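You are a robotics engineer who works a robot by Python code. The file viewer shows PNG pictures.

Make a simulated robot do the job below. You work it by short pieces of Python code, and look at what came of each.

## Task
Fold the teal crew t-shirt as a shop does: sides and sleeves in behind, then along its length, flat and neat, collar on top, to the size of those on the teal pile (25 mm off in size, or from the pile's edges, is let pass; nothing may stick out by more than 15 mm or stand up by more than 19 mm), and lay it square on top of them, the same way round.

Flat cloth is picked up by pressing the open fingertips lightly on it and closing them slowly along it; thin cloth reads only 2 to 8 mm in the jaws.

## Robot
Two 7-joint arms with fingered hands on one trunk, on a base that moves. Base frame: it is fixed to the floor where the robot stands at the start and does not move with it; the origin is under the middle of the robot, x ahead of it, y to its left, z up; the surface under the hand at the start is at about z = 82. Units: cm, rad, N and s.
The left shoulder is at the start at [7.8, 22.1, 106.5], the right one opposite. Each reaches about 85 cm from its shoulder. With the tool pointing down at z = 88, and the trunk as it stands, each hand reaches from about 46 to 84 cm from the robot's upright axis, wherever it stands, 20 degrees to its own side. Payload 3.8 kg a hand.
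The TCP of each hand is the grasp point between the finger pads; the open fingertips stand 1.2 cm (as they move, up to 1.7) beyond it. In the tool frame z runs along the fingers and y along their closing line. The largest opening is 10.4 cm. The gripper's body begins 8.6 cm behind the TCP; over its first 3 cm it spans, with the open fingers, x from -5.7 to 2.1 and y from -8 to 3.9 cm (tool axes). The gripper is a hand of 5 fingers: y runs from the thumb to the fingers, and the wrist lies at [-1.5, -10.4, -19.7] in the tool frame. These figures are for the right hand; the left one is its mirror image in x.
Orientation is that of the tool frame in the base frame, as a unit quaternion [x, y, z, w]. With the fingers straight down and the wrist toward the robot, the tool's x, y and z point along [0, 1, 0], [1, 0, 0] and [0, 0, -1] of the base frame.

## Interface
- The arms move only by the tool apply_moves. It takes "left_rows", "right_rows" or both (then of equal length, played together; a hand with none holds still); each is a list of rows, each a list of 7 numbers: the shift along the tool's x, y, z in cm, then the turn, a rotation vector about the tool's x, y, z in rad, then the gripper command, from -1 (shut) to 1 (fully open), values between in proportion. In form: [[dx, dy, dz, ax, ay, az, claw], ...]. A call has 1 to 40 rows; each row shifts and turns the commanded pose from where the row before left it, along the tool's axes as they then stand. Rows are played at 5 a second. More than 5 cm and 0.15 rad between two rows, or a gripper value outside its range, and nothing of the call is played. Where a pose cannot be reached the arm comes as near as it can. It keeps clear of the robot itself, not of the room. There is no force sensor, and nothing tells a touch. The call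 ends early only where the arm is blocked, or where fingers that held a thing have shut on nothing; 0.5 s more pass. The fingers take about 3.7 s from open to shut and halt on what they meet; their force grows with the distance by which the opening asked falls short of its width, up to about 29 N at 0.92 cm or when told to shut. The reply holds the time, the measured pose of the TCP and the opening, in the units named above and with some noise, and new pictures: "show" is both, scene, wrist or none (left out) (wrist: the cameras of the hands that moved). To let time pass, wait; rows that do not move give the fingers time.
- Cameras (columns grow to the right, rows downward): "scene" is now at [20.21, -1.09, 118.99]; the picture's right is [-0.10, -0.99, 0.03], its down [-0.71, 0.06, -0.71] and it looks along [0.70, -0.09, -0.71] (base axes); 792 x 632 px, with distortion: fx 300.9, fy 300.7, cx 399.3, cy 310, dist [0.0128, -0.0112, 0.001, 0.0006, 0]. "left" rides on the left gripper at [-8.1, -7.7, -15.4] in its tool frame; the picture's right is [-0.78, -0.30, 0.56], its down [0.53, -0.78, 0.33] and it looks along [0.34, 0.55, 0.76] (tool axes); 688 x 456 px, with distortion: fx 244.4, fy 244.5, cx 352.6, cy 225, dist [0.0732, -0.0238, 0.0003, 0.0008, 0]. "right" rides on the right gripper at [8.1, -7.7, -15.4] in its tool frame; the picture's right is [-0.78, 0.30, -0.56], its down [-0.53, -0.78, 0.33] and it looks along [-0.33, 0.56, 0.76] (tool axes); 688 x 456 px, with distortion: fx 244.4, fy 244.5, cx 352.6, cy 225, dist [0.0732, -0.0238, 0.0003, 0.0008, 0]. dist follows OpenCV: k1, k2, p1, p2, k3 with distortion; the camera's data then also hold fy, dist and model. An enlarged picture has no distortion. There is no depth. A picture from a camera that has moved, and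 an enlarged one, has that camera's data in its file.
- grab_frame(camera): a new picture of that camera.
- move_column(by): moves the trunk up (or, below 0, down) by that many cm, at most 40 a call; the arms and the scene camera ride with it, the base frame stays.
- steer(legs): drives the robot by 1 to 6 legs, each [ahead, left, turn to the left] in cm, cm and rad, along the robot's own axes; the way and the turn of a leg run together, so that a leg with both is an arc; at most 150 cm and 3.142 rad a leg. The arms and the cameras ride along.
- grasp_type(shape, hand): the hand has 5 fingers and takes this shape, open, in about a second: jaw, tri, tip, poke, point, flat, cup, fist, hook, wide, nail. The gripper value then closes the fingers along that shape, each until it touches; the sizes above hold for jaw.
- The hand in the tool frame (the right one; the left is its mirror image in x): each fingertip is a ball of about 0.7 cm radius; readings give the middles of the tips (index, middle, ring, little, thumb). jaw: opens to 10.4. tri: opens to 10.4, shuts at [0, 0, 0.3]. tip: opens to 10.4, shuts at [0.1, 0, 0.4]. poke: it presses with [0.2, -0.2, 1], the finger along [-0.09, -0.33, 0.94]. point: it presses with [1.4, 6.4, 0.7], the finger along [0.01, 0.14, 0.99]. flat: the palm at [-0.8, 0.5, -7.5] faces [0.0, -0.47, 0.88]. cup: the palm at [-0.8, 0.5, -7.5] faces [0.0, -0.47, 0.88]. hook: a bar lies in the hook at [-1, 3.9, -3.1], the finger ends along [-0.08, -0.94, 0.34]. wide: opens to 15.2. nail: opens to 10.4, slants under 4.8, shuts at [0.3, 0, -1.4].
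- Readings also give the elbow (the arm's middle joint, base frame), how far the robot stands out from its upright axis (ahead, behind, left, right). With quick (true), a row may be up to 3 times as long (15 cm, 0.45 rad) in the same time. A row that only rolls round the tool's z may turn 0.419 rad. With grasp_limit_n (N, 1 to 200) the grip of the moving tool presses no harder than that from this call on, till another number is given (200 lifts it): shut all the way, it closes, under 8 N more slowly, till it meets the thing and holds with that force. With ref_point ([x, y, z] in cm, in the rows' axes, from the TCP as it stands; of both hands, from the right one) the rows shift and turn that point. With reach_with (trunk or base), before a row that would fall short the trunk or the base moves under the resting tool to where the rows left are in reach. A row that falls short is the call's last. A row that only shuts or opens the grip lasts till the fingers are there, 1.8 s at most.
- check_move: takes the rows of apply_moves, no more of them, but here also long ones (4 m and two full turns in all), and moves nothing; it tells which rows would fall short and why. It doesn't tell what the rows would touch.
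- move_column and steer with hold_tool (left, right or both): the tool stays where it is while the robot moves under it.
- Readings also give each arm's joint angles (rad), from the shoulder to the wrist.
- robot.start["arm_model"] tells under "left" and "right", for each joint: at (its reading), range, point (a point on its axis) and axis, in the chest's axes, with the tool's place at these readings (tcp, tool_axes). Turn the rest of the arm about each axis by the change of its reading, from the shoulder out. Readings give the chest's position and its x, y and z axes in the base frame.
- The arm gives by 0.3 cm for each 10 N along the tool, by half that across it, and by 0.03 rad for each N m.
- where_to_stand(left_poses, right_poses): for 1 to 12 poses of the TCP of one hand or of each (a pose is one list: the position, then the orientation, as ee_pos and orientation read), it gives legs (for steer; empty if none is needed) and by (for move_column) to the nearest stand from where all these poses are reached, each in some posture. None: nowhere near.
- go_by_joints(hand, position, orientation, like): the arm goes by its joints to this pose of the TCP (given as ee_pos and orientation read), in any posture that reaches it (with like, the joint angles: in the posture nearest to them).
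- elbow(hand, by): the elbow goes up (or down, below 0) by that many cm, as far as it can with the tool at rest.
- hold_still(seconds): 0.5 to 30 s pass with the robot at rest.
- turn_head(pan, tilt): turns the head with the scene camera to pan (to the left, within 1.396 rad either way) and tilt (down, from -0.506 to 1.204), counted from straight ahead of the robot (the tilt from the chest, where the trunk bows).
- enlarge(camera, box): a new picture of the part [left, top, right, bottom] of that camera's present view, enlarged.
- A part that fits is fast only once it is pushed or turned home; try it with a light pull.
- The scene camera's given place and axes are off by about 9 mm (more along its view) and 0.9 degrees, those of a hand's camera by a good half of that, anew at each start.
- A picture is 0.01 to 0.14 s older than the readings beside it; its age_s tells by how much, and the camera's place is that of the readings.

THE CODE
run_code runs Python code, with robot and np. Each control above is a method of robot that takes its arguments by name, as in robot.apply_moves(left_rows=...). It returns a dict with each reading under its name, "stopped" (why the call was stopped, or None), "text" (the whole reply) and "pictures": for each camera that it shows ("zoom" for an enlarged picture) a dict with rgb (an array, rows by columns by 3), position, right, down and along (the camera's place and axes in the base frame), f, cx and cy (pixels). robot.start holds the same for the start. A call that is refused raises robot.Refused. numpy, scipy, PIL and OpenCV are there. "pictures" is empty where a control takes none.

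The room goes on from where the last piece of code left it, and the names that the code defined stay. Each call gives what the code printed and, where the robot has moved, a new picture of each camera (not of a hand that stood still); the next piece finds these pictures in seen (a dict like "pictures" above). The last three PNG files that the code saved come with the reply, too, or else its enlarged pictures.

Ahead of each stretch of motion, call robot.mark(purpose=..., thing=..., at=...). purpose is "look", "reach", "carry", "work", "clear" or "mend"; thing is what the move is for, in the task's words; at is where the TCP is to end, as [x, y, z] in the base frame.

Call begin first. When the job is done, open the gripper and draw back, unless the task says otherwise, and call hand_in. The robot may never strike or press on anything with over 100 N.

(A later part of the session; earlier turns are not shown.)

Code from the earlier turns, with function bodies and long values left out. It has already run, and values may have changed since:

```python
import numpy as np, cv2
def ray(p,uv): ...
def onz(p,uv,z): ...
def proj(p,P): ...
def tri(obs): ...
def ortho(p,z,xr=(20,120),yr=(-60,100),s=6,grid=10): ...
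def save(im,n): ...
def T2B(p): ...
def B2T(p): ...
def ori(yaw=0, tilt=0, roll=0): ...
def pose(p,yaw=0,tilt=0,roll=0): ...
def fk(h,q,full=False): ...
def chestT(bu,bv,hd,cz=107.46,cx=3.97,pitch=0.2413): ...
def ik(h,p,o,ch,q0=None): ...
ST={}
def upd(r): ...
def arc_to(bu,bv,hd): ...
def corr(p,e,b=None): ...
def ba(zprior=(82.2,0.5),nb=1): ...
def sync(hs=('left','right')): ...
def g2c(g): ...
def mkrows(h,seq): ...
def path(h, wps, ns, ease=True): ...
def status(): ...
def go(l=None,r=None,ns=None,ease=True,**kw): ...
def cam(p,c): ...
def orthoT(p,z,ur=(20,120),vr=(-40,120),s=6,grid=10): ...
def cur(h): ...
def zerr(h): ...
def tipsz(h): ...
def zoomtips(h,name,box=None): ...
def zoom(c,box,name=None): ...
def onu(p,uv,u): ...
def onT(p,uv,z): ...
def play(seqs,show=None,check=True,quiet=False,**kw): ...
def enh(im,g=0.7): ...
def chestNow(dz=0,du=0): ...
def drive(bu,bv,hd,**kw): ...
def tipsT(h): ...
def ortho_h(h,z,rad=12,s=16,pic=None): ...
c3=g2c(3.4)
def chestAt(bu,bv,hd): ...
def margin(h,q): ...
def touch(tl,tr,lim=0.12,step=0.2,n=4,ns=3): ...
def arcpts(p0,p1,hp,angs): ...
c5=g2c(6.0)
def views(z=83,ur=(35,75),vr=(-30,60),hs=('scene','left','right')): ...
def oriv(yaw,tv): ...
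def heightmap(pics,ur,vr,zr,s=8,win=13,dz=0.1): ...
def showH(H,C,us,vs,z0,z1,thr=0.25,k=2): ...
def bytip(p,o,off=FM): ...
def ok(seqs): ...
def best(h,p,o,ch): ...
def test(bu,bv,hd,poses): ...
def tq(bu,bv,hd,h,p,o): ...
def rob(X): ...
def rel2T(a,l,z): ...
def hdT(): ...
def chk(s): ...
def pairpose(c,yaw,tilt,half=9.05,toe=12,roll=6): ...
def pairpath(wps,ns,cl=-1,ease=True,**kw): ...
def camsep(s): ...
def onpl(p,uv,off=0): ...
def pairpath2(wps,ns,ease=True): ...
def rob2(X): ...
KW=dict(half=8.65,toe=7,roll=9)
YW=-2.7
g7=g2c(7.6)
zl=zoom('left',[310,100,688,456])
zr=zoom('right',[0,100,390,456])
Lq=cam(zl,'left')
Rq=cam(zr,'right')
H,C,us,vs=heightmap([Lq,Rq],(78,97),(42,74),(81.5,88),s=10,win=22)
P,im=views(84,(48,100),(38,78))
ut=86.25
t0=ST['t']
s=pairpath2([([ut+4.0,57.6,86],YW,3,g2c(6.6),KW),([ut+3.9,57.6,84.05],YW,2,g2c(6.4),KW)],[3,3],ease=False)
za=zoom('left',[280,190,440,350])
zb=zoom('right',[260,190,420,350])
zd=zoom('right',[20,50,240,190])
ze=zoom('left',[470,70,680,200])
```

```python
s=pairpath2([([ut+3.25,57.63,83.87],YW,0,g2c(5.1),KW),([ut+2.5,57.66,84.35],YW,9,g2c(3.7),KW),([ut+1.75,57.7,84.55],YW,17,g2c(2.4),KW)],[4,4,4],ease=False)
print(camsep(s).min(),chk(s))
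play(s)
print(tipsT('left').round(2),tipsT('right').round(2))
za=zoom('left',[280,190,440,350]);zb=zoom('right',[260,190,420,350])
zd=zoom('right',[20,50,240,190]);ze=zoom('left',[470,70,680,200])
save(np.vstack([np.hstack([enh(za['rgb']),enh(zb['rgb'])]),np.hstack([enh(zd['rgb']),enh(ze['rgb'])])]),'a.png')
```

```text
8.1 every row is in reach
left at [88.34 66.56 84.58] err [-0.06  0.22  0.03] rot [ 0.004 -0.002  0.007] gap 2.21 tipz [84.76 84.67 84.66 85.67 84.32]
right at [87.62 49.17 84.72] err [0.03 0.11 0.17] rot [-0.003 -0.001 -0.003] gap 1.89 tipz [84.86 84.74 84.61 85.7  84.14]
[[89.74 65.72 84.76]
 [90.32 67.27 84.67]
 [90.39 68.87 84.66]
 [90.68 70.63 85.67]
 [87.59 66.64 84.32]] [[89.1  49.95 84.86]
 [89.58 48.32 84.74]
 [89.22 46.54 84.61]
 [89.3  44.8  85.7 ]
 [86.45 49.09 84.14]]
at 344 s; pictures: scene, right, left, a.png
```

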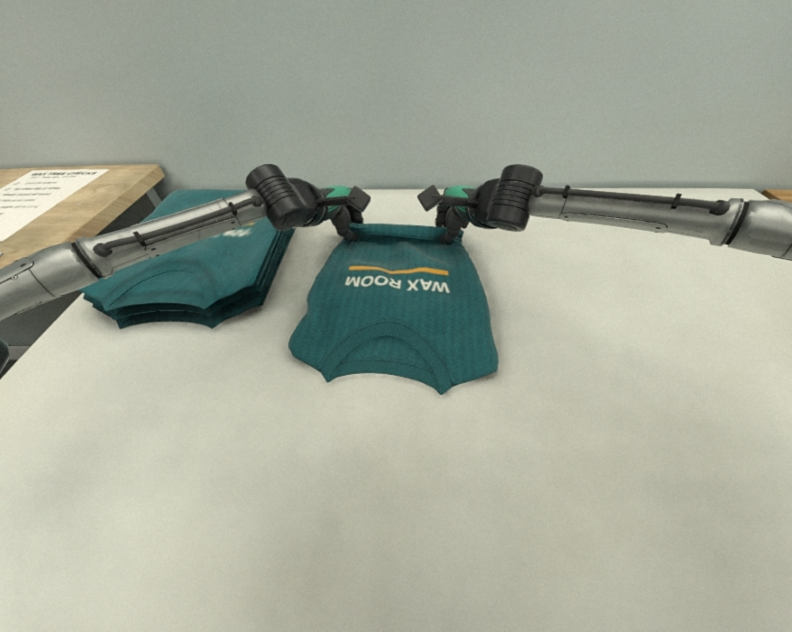

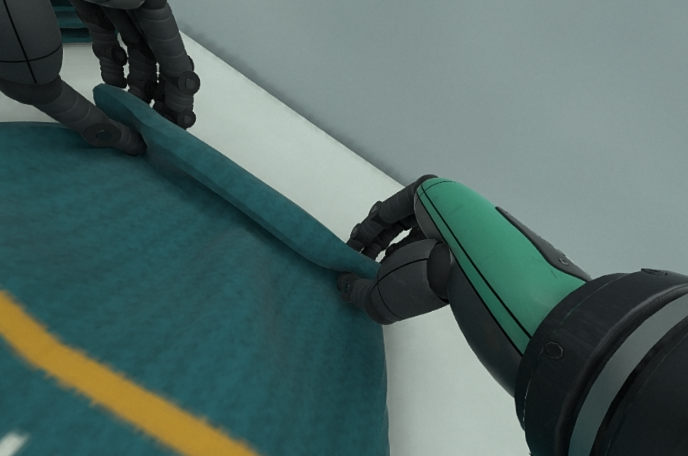

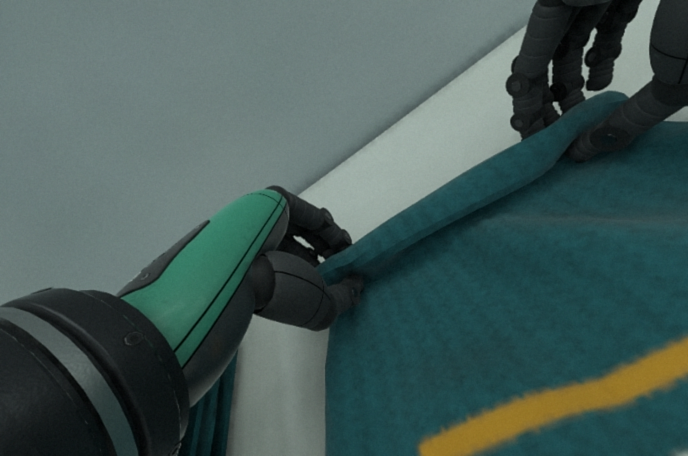

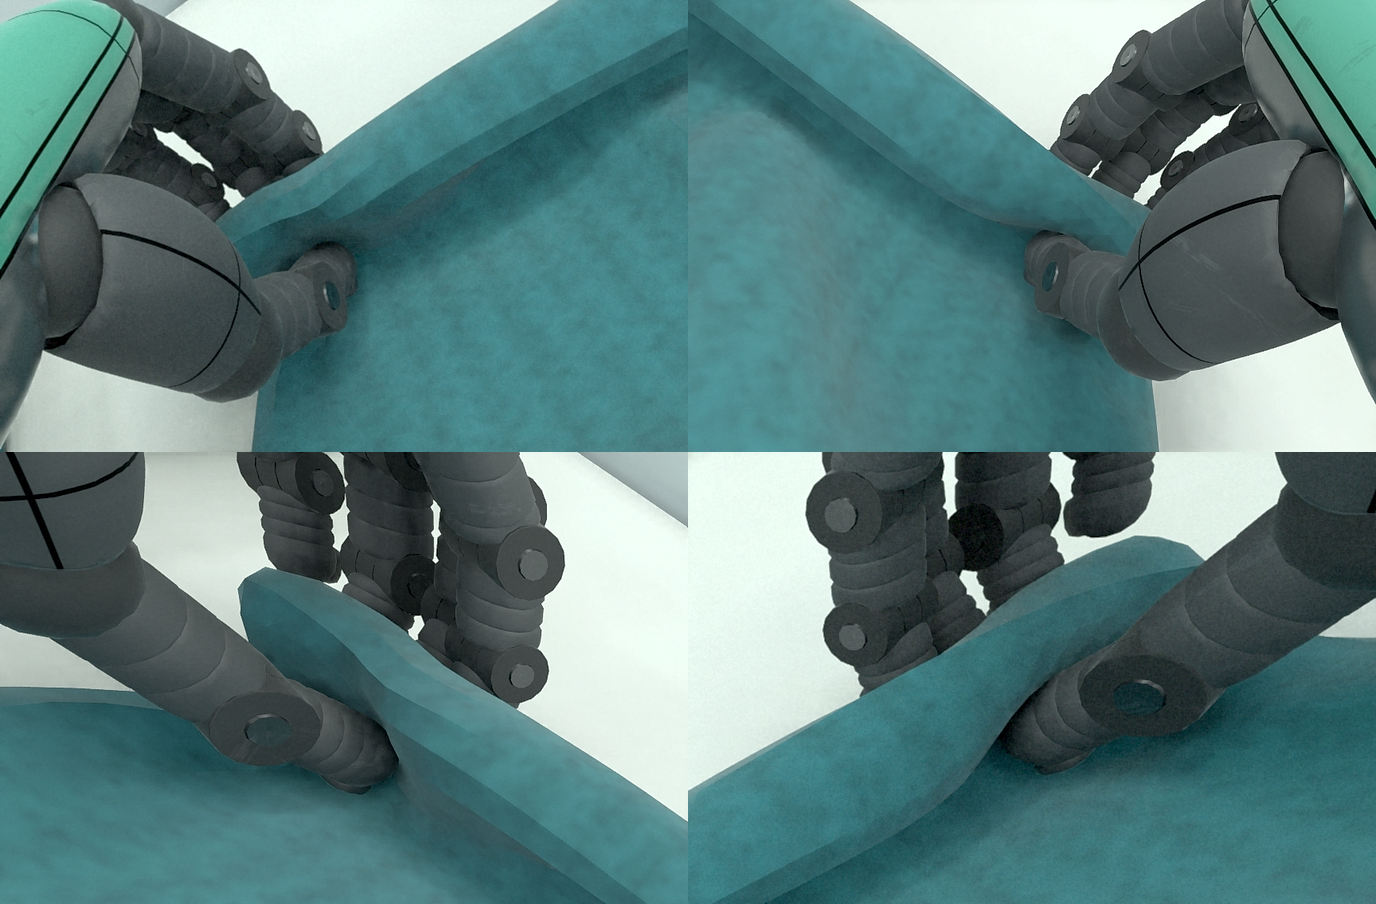

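```python
s=pairpath2([([ut+1.4,57.7,84.75],YW,18,-1,KW),([ut+1.4,57.7,84.9],YW,18,-1,KW)],[4,2],ease=False)
play(s)
print(tipsT('left').round(2),tipsT('right').round(2))
zd=zoom('right',[20,50,240,190]);ze=zoom('left',[470,70,680,200])
save(np.hstack([enh(zd['rgb']),enh(ze['rgb'])]),'a.png')
P,im=views(84,(48,100),(38,78))
save(np.hstack(np.split(im,3)),'v.png')
```

```text
left at [88.02 66.65 84.93] err [-0.03  0.31  0.03] rot [ 0.005 -0.002  0.008] gap 0.64 tipz [85.1  84.76 84.58 85.69 84.7 ]
right at [87.21 49.23 85.05] err [-0.03  0.17  0.15] rot [ 0.003  0.002 -0.001] gap 0.6 tipz [85.11 84.93 84.79 85.75 84.77]
[[89.   65.22 85.1 ]
 [89.47 67.39 84.76]
 [89.34 69.28 84.58]
 [89.36 70.85 85.69]
 [87.39 66.3  84.7 ]] [[88.4  49.95 85.11]
 [88.6  48.28 84.93]
 [88.43 46.58 84.79]
 [88.17 44.83 85.75]
 [86.76 49.28 84.77]]
at 347 s; pictures: scene, right, left, a.png, v.png
```

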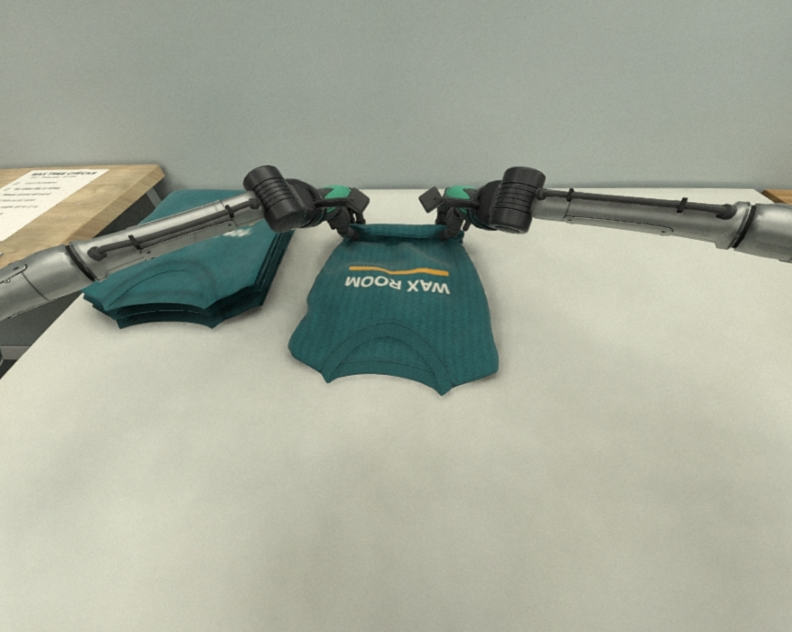

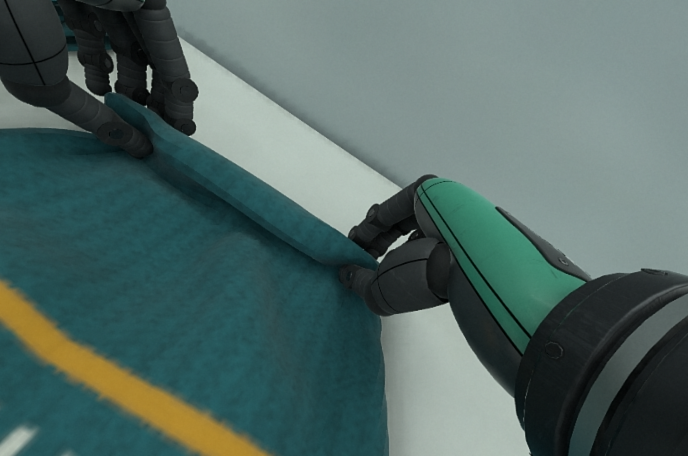

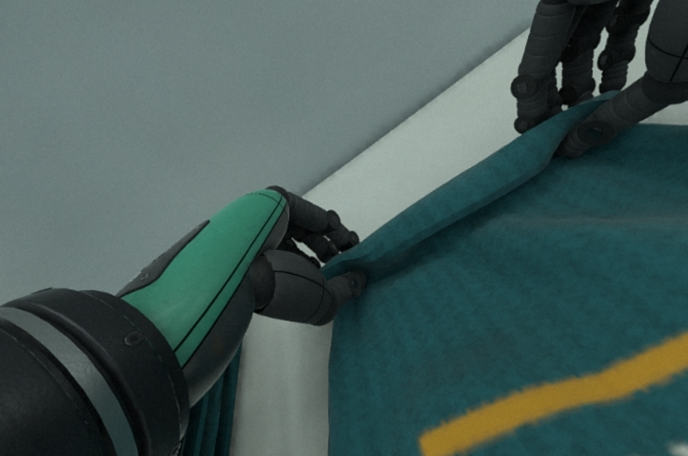

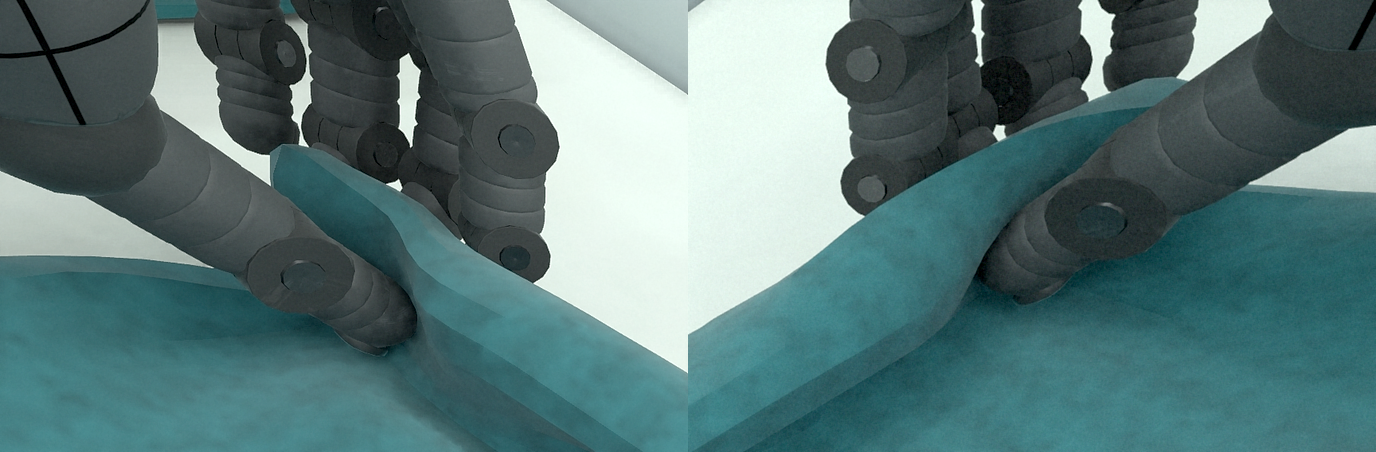

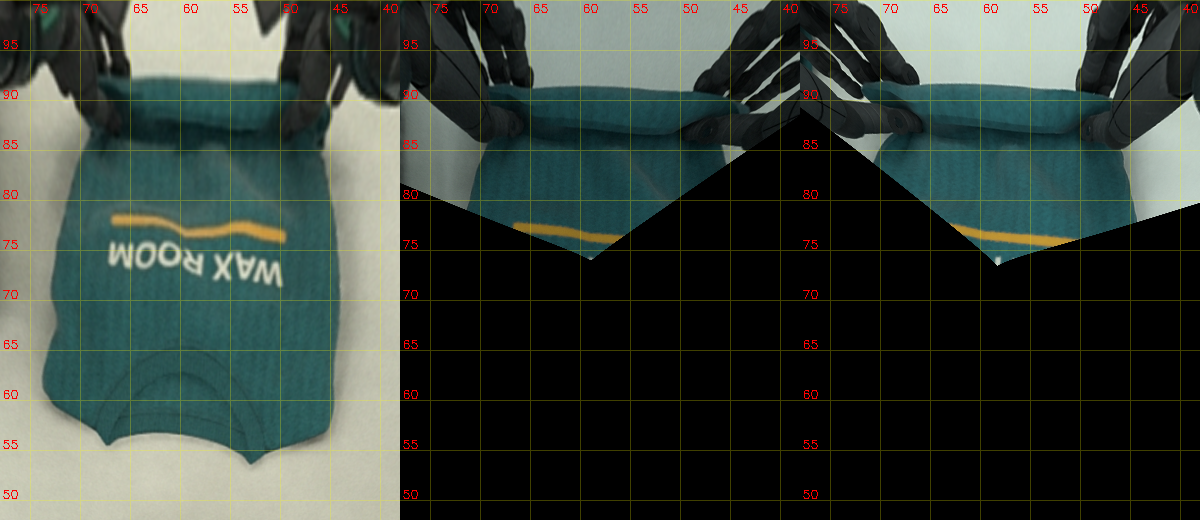

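```python
robot.mark(purpose="carry", thing="folded teal t-shirt", at=list(map(float,T2B([98.5,103.4,90.4]))))
KW=dict(half=8.75,toe=8,roll=9)
s=pairpath([([86.5,57.7,92],-2.5,15),([80.5,57.7,104],-1.5,12),([72,57.7,113.3],0,10),([65.5,57.7,118.5],0.5,10),([62,57.7,120.8],0.5,10)],[6,7,7,6,5],**KW)
print(camsep(s).min(),chk(s))
play(s)
za=zoom('scene',[220,230,580,420]);zb=zoom('right',[60,200,330,440]);zc=zoom('left',[400,260,650,440])
save(np.vstack([np.hstack([enh(zb['rgb']),enh(zc['rgb'])]),np.pad(enh(za['rgb']),((0,0),(0,1376-792),(0,0)))]),'a.png')
```

```text
9.3 every row is in reach
left at [ 61.78  66.58 120.78] err [-0.14  0.13 -0.02] rot [ 0.003 -0.004  0.002] gap 0.46 tipz [120.76 120.44 120.32 121.36 120.52]
right at [ 62.02  49.04 120.92] err [-0.06  0.09  0.12] rot [ 0.001 -0.001  0.003] gap 0.23 tipz [120.68 120.5  120.53 121.48 120.63]
at 354 s; pictures: scene, right, left, a.png
```

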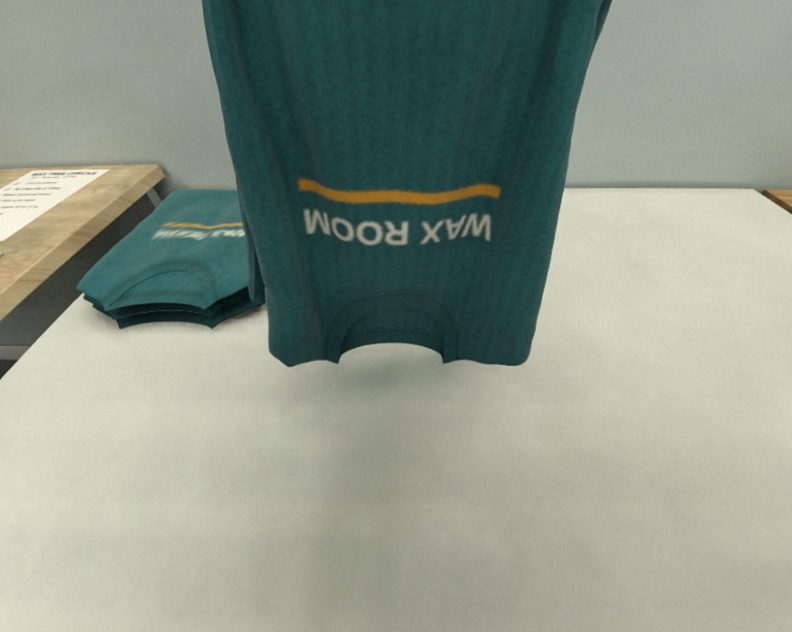

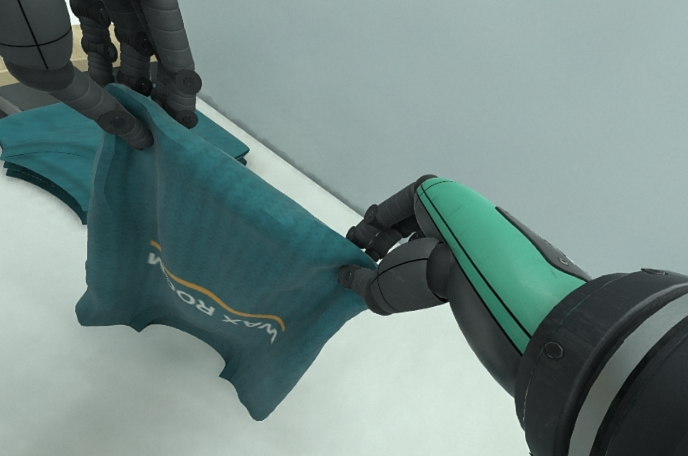

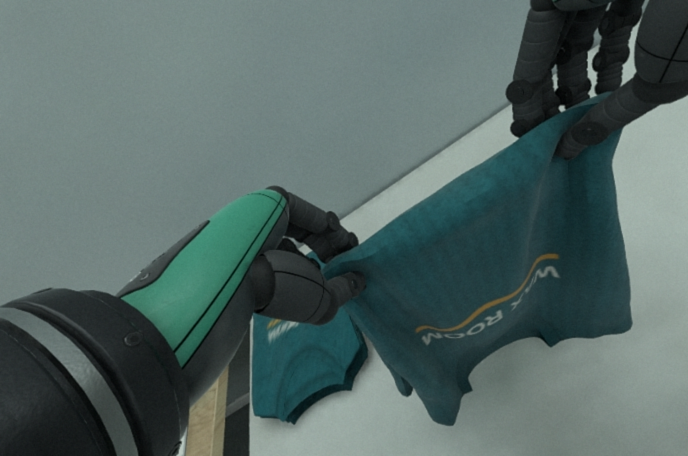

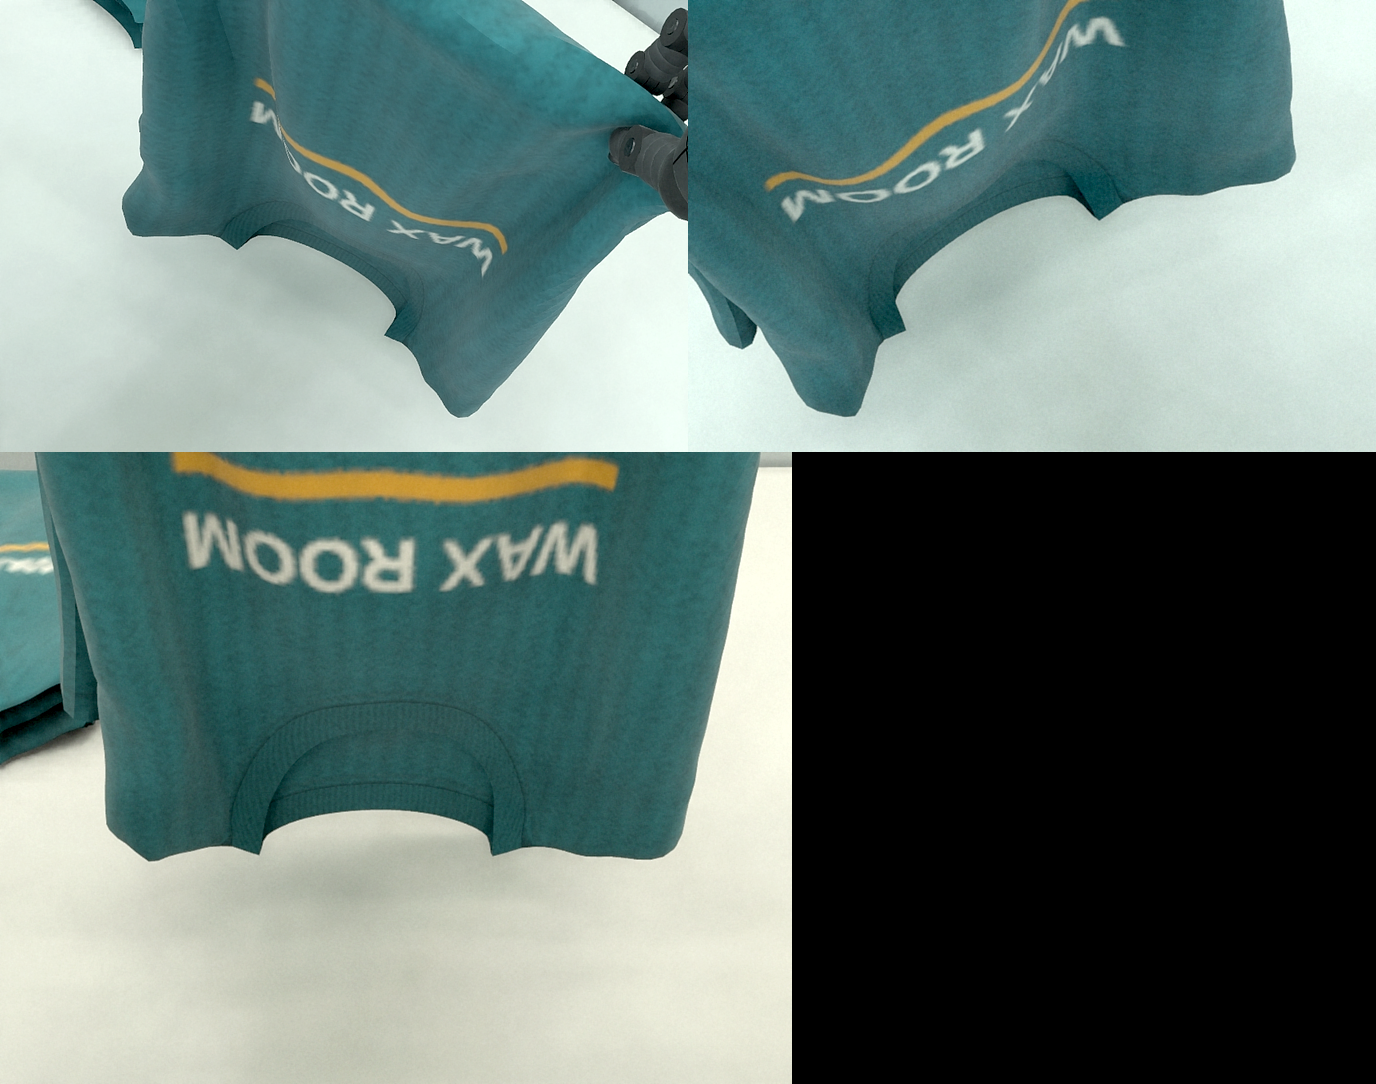

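```python
A=cam(za,'scene');Bq=cam(zb,'right');Cq=cam(zc,'left')
for nm,obs in [('neck L',[(A,(259,854-452)),(Bq,(238,249)),(Cq,(905-688,330))]),('neck R',[(A,(493,855-452)),(Bq,(385,334)),(Cq,(1100-688,220))]),('sh L',[(A,(151,861-452)),(Bq,(131,235)),(Cq,(853-688,416))]),('sh R',[(A,(668,857-452)),(Bq,(461,417)),(Cq,(1291-688,170))]),('hem L',[(A,(74,720-452)),(Cq,(742-688,348))]),('W top',[(A,(596,583-452)),(Bq,(484,275)),(Cq,(1124-688,46))]),('M top',[(A,(190,565-452)),(Bq,(250,122)),(Cq,(796-688,221))])]:
    X,e=tri(obs);print(nm,B2T(X).round(2),np.array(e))
pl,pr=np.array(ST['left_ee_pos']),np.array(ST['right_ee_pos']);nrm=np.cross(pl-pr,[0,0,1]);nrm/=np.linalg.norm(nrm)
Lc=cam(seen['left'],'left');Rc=cam(seen['right'],'right')
for o in (-1,0,1): print(o,'crest mid',onpl(Lc,(450,178),o),onpl(Rc,(260,180),o),'L',onpl(Rc,(140,97),o),'R',onpl(Lc,(570,113),o))
```

```text
neck L [56.52 65.73 86.73] [0.04 0.03 0.07]
neck R [56.71 52.55 86.06] [0.04 0.06 0.1 ]
sh L [53.83 70.25 90.53] [0.2  0.14 0.07]
sh R [54.3  44.38 89.62] [0.07 0.08 0.14]
hem L [57.88 72.94 96.35] [0.02 0.02]
W top [ 59.56  49.73 102.47] [0.06 0.17 0.19]
M top [ 59.74  66.22 103.43] [0.06 0.03 0.06]
-1 crest mid [ 60.91  57.23 124.14] [ 60.9   57.76 124.11] L [ 60.8   65.44 124.22] R [ 61.01  49.52 122.92]
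0 crest mid [ 61.91  56.79 123.04] [ 61.9   58.2  123.01] L [ 61.78  66.6  123.13] R [ 62.03  48.36 121.71]
1 crest mid [ 62.92  56.35 121.95] [ 62.89  58.64 121.9 ] L [ 62.77  67.77 122.03] R [ 63.05  47.19 120.51]
at 354 s; pictures: none, as the robot has not moved
```

```python
t0=ST['t']
r=drive(19.8,90,0);print(ST['t']-t0,r['stopped'])
sync(('left','right'))
P={h:cam(robot.grab_frame(camera=h)['pictures'][h],h) for h in ('scene','left','right')}
save(np.hstack([orthoT(P[h],86.3,(58,110),(74,114),10,5) for h in ('scene','left','right')]),'v.png')
```

```text
base [20.49 90.43] -0.12 None
left at [ 66.05  98.96 120.77] err [-0.5   0.05 -0.03] rot [ 0.004 -0.002  0.008] gap 0.46 tipz [120.75 120.43 120.32 121.35 120.51]
right at [ 66.2   81.44 120.93] err [-0.31  0.03  0.13] rot [ 0.001 -0.002  0.01 ] gap 0.23 tipz [120.69 120.51 120.54 121.5  120.64]
3.900000000000034 None
at 358 s; pictures: scene, right, left, v.png
```

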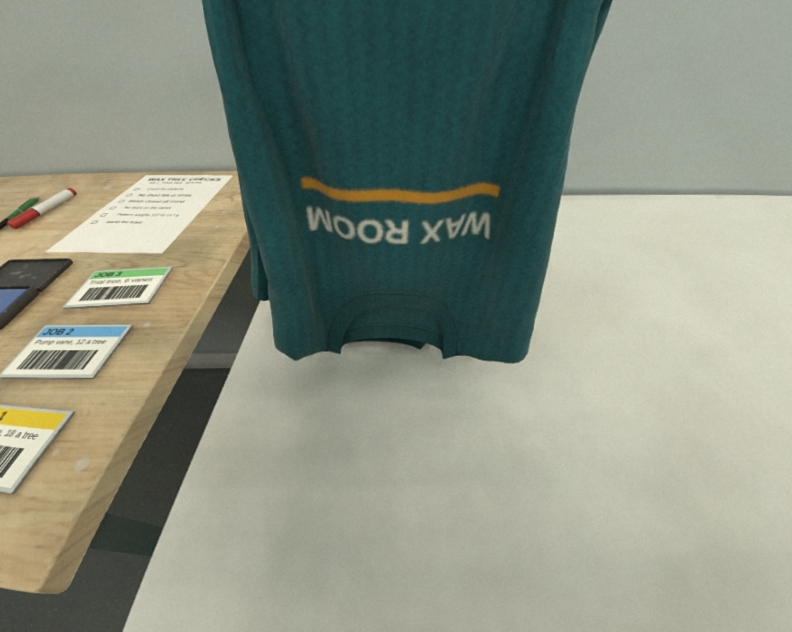

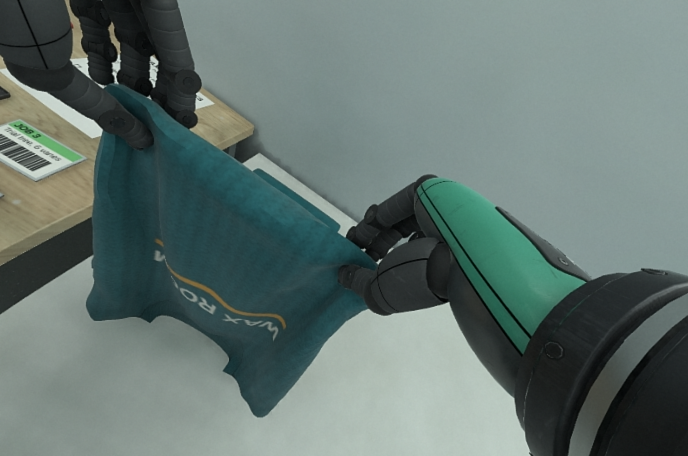

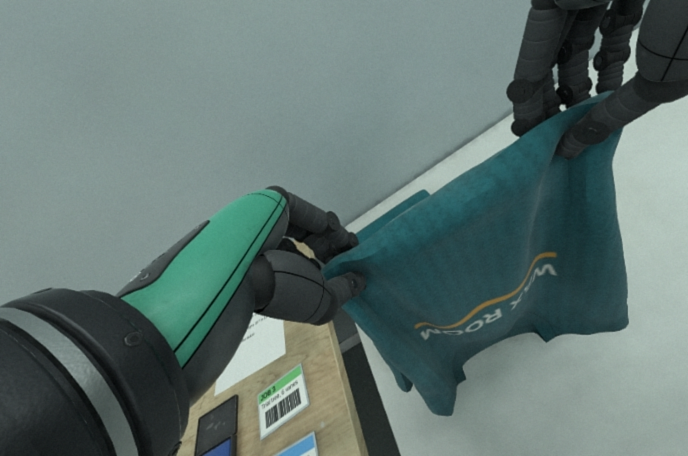

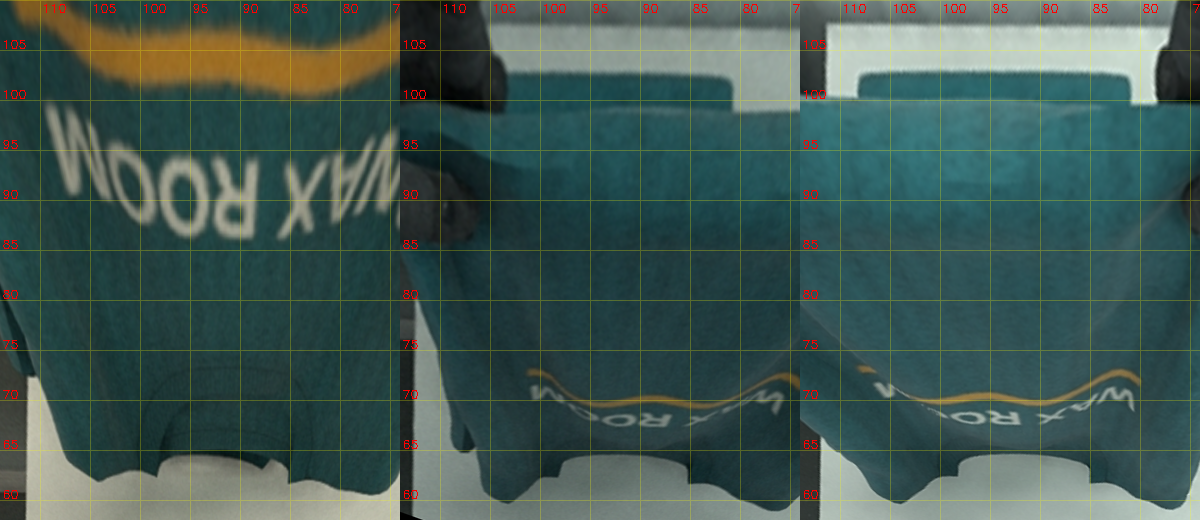

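```python
VC=94.2
s=pairpath([([66.3,93.9,119.6],0,10),([67.6,VC,116.4],0,10),([72.3,VC,111.8],0,10),([79.5,VC,107],0,10)],[6,4,5,6],**KW)
print(camsep(s).min(),chk(s))
play(s)
za=zoom('scene',[230,130,510,430]);save(enh(za['rgb']),'a.png')
```

```text
9.3 every row is in reach
left at [ 79.47 102.99 106.93] err [-0.03  0.04 -0.07] rot [-0.001 -0.001 -0.004] gap 0.46 tipz [106.92 106.58 106.46 107.49 106.67]
right at [ 79.44  85.51 107.  ] err [-0.06  0.06 -0.  ] rot [-0.001 -0.002 -0.003] gap 0.23 tipz [106.92 106.59 106.62 107.58 106.71]
at 364 s; pictures: scene, right, left, a.png
```

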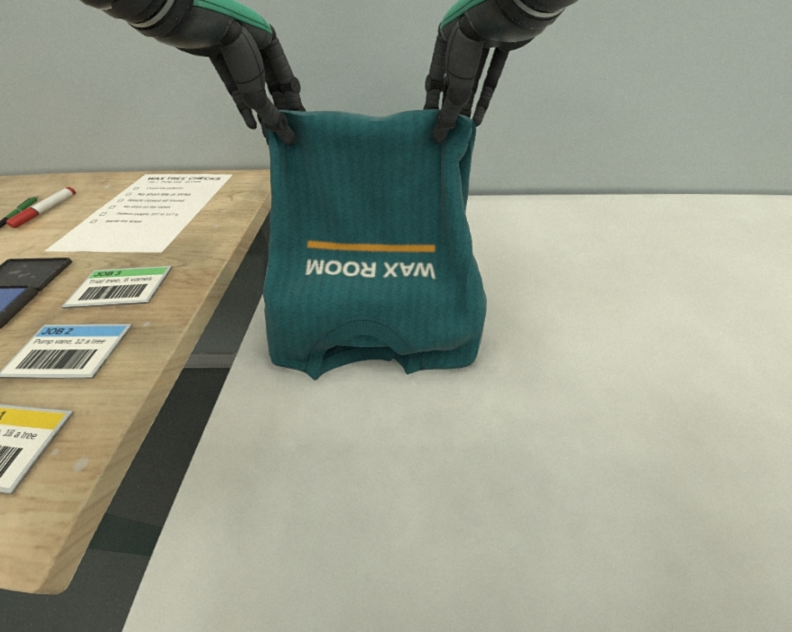

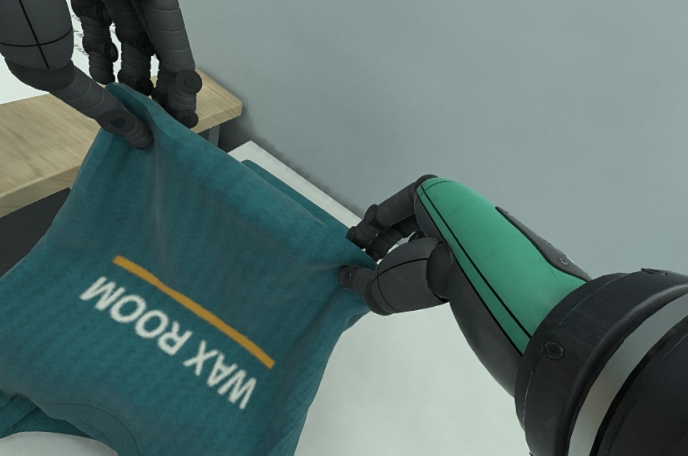

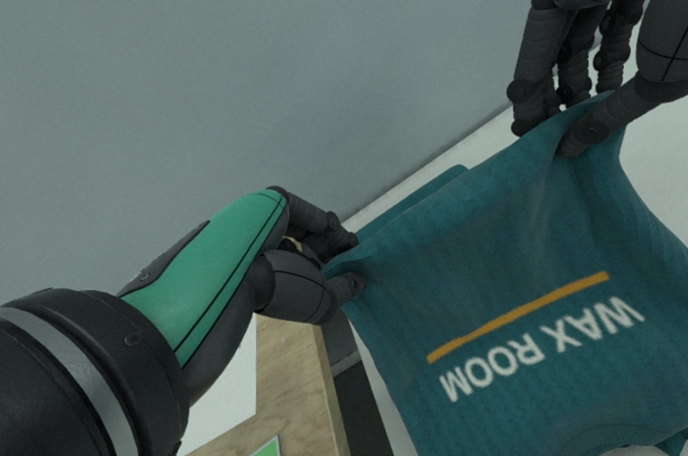

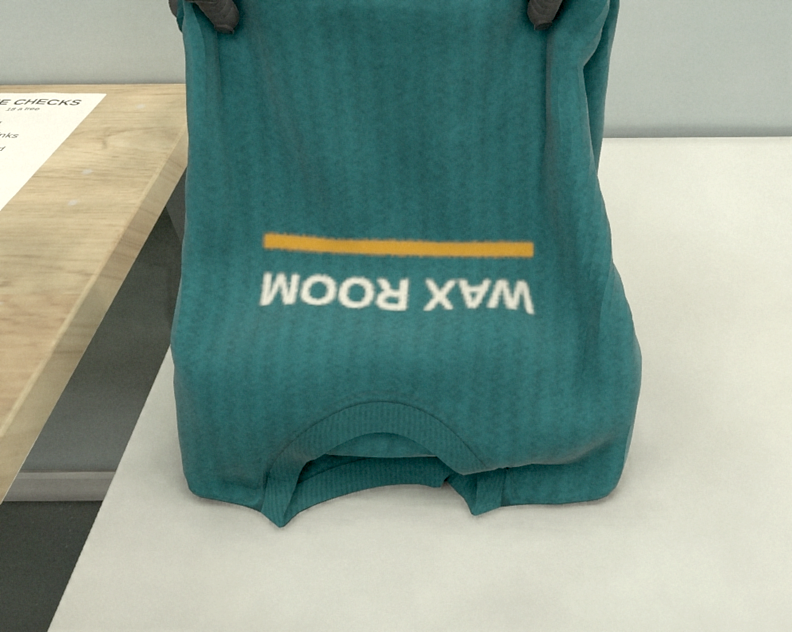

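```python
s=pairpath([([87,VC,101.6],0,10),([92.8,VC,95.8],0,9),([96.5,VC,90.9],0,8)],[7,6,5],**KW)
print(camsep(s).min(),chk(s))
play(s)
za=zoom('scene',[230,150,510,410]);save(enh(za['rgb']),'a.png')
P={h:cam(robot.grab_frame(camera=h)['pictures'][h],h) for h in ('scene','left','right')}
save(np.hstack([orthoT(P[h],88.5,(56,110),(74,114),10,5) for h in ('scene','left','right')]),'v.png')
```

```text
9.2 every row is in reach
left at [ 96.48 102.93  90.93] err [-0.02 -0.02  0.03] rot [-0.006  0.    -0.002] gap 0.46 tipz [90.88 90.53 90.42 91.45 90.7 ]
right at [96.41 85.51 90.91] err [-0.09  0.06  0.01] rot [0.003 0.003 0.003] gap 0.23 tipz [90.79 90.37 90.49 91.45 90.64]
at 369 s; pictures: scene, right, left, a.png, v.png
```

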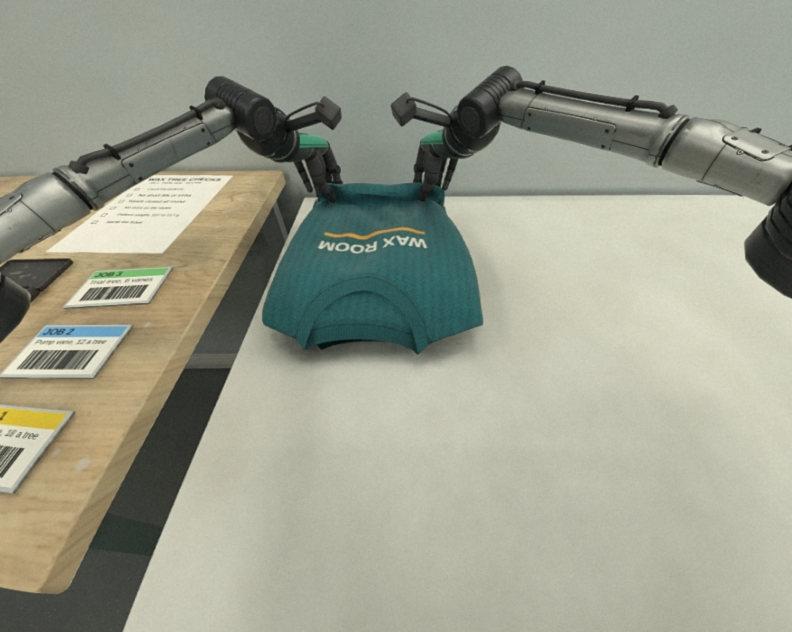

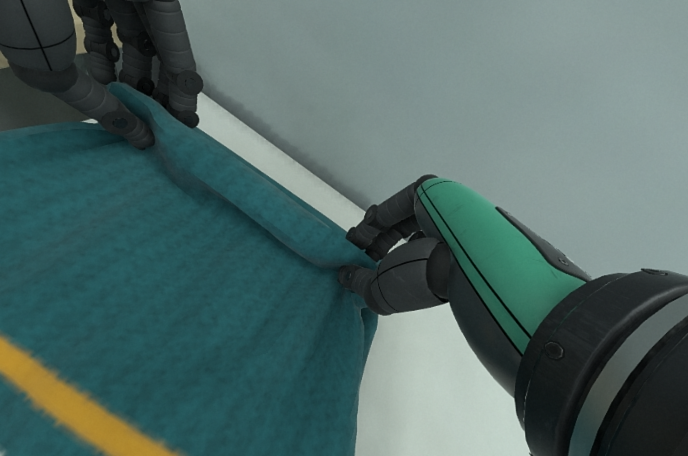

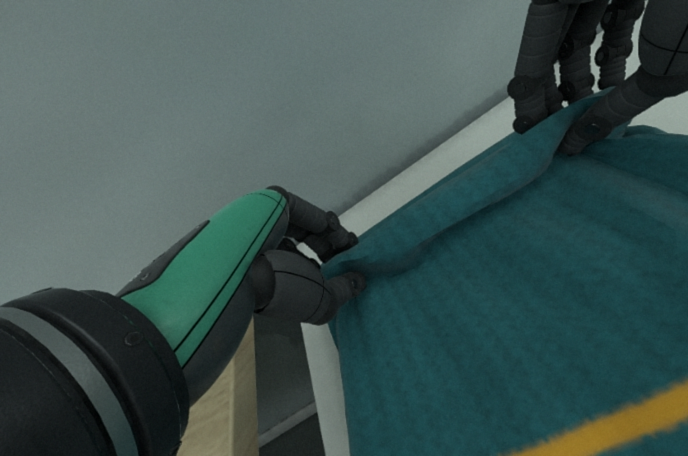

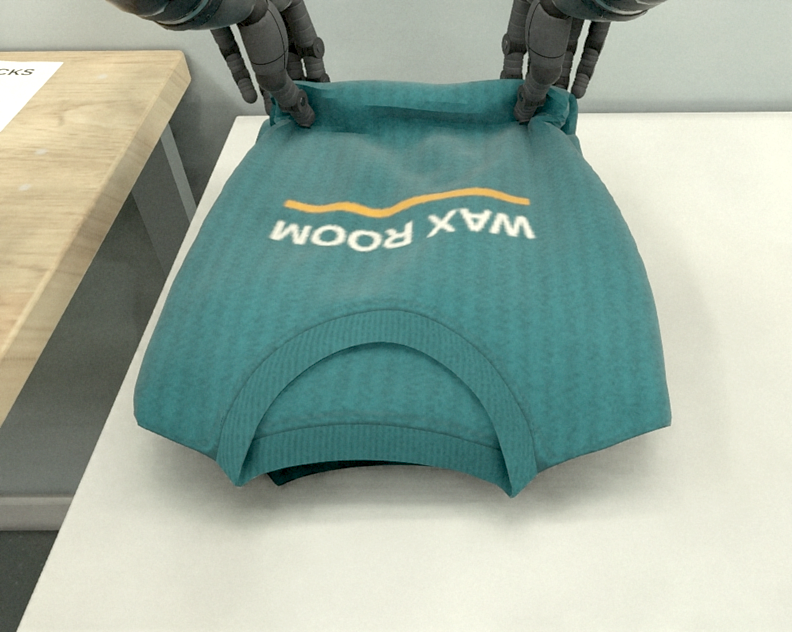

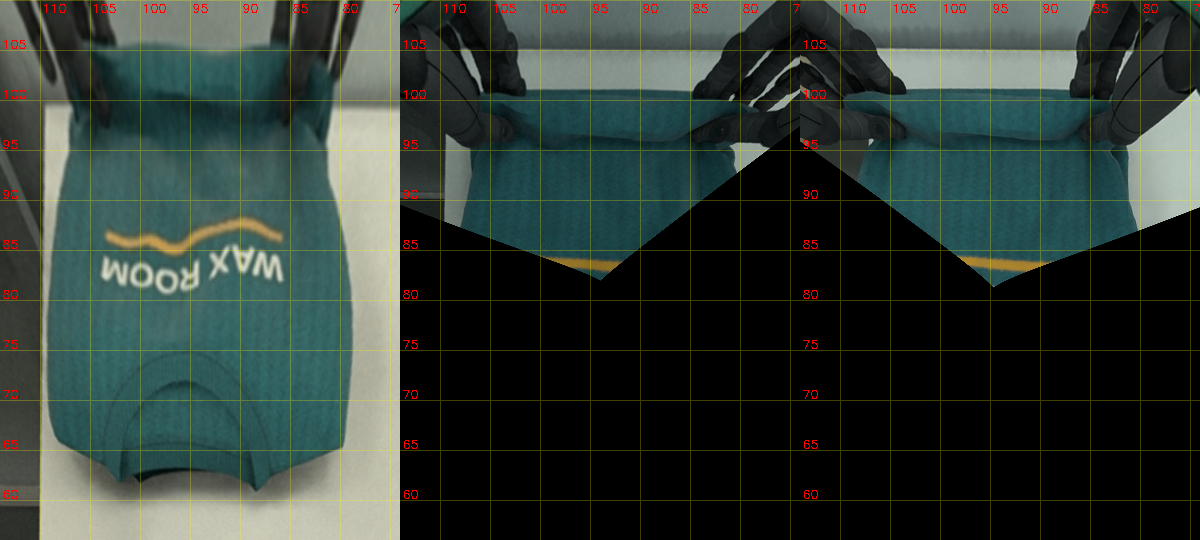

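```python
robot.mark(purpose="clear", thing="fold of the teal t-shirt", at=list(map(float,T2B([92,103.5,101]))))
K2=dict(half=9.2,toe=8,roll=9)
s=pairpath2([([98.1,VC,91.0],0,14,c3,KW),([103.2,VC,91.25],0,22,c3,K2),([103.2,VC,95],0,22,c3,K2),([91,VC,102],0,-2,c5,dict(half=9.6,toe=8,roll=9))],[6,7,3,6],ease=False)
print(camsep(s).min(),chk(s))
play(s)
def look(zs=88.5,ur=(58,108),vr=(74,114),hr=(85,93),hu=(66,106)):
    P={h:cam(robot.grab_frame(camera=h)['pictures'][h],h) for h in ('scene','left','right')}
    save(np.hstack([orthoT(P[h],zs,ur,vr,11,5) for h in ('scene','left','right')]),'v.png')
    zl=zoom('left',[300,130,688,456]);zr=zoom('right',[0,130,400,456])
    H,C,us,vs=heightmap([cam(zl,'left'),cam(zr,'right')],hu,(77,112),hr,s=8,win=18)
    save(showH(H,C,us,vs,86.5,92,k=3),'h.png')
    za=zoom('scene',[230,150,510,410]);save(enh(za['rgb']),'a.png')
    return P,(H,C,us,vs),za
P,HM,za=look()
```

```text
9.3 every row is in reach
left at [ 91.13 103.77 101.93] err [ 0.13 -0.03 -0.07] rot [-0.    -0.003  0.001] gap 5.93 tipz [101.56 101.22 101.41 102.3  101.75]
right at [ 90.99  84.65 101.98] err [-0.01  0.05 -0.02] rot [-0.001  0.001 -0.005] gap 5.91 tipz [101.55 101.28 101.34 102.31 101.81]
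at 374 s; pictures: scene, right, left, v.png, h.png, a.png
```

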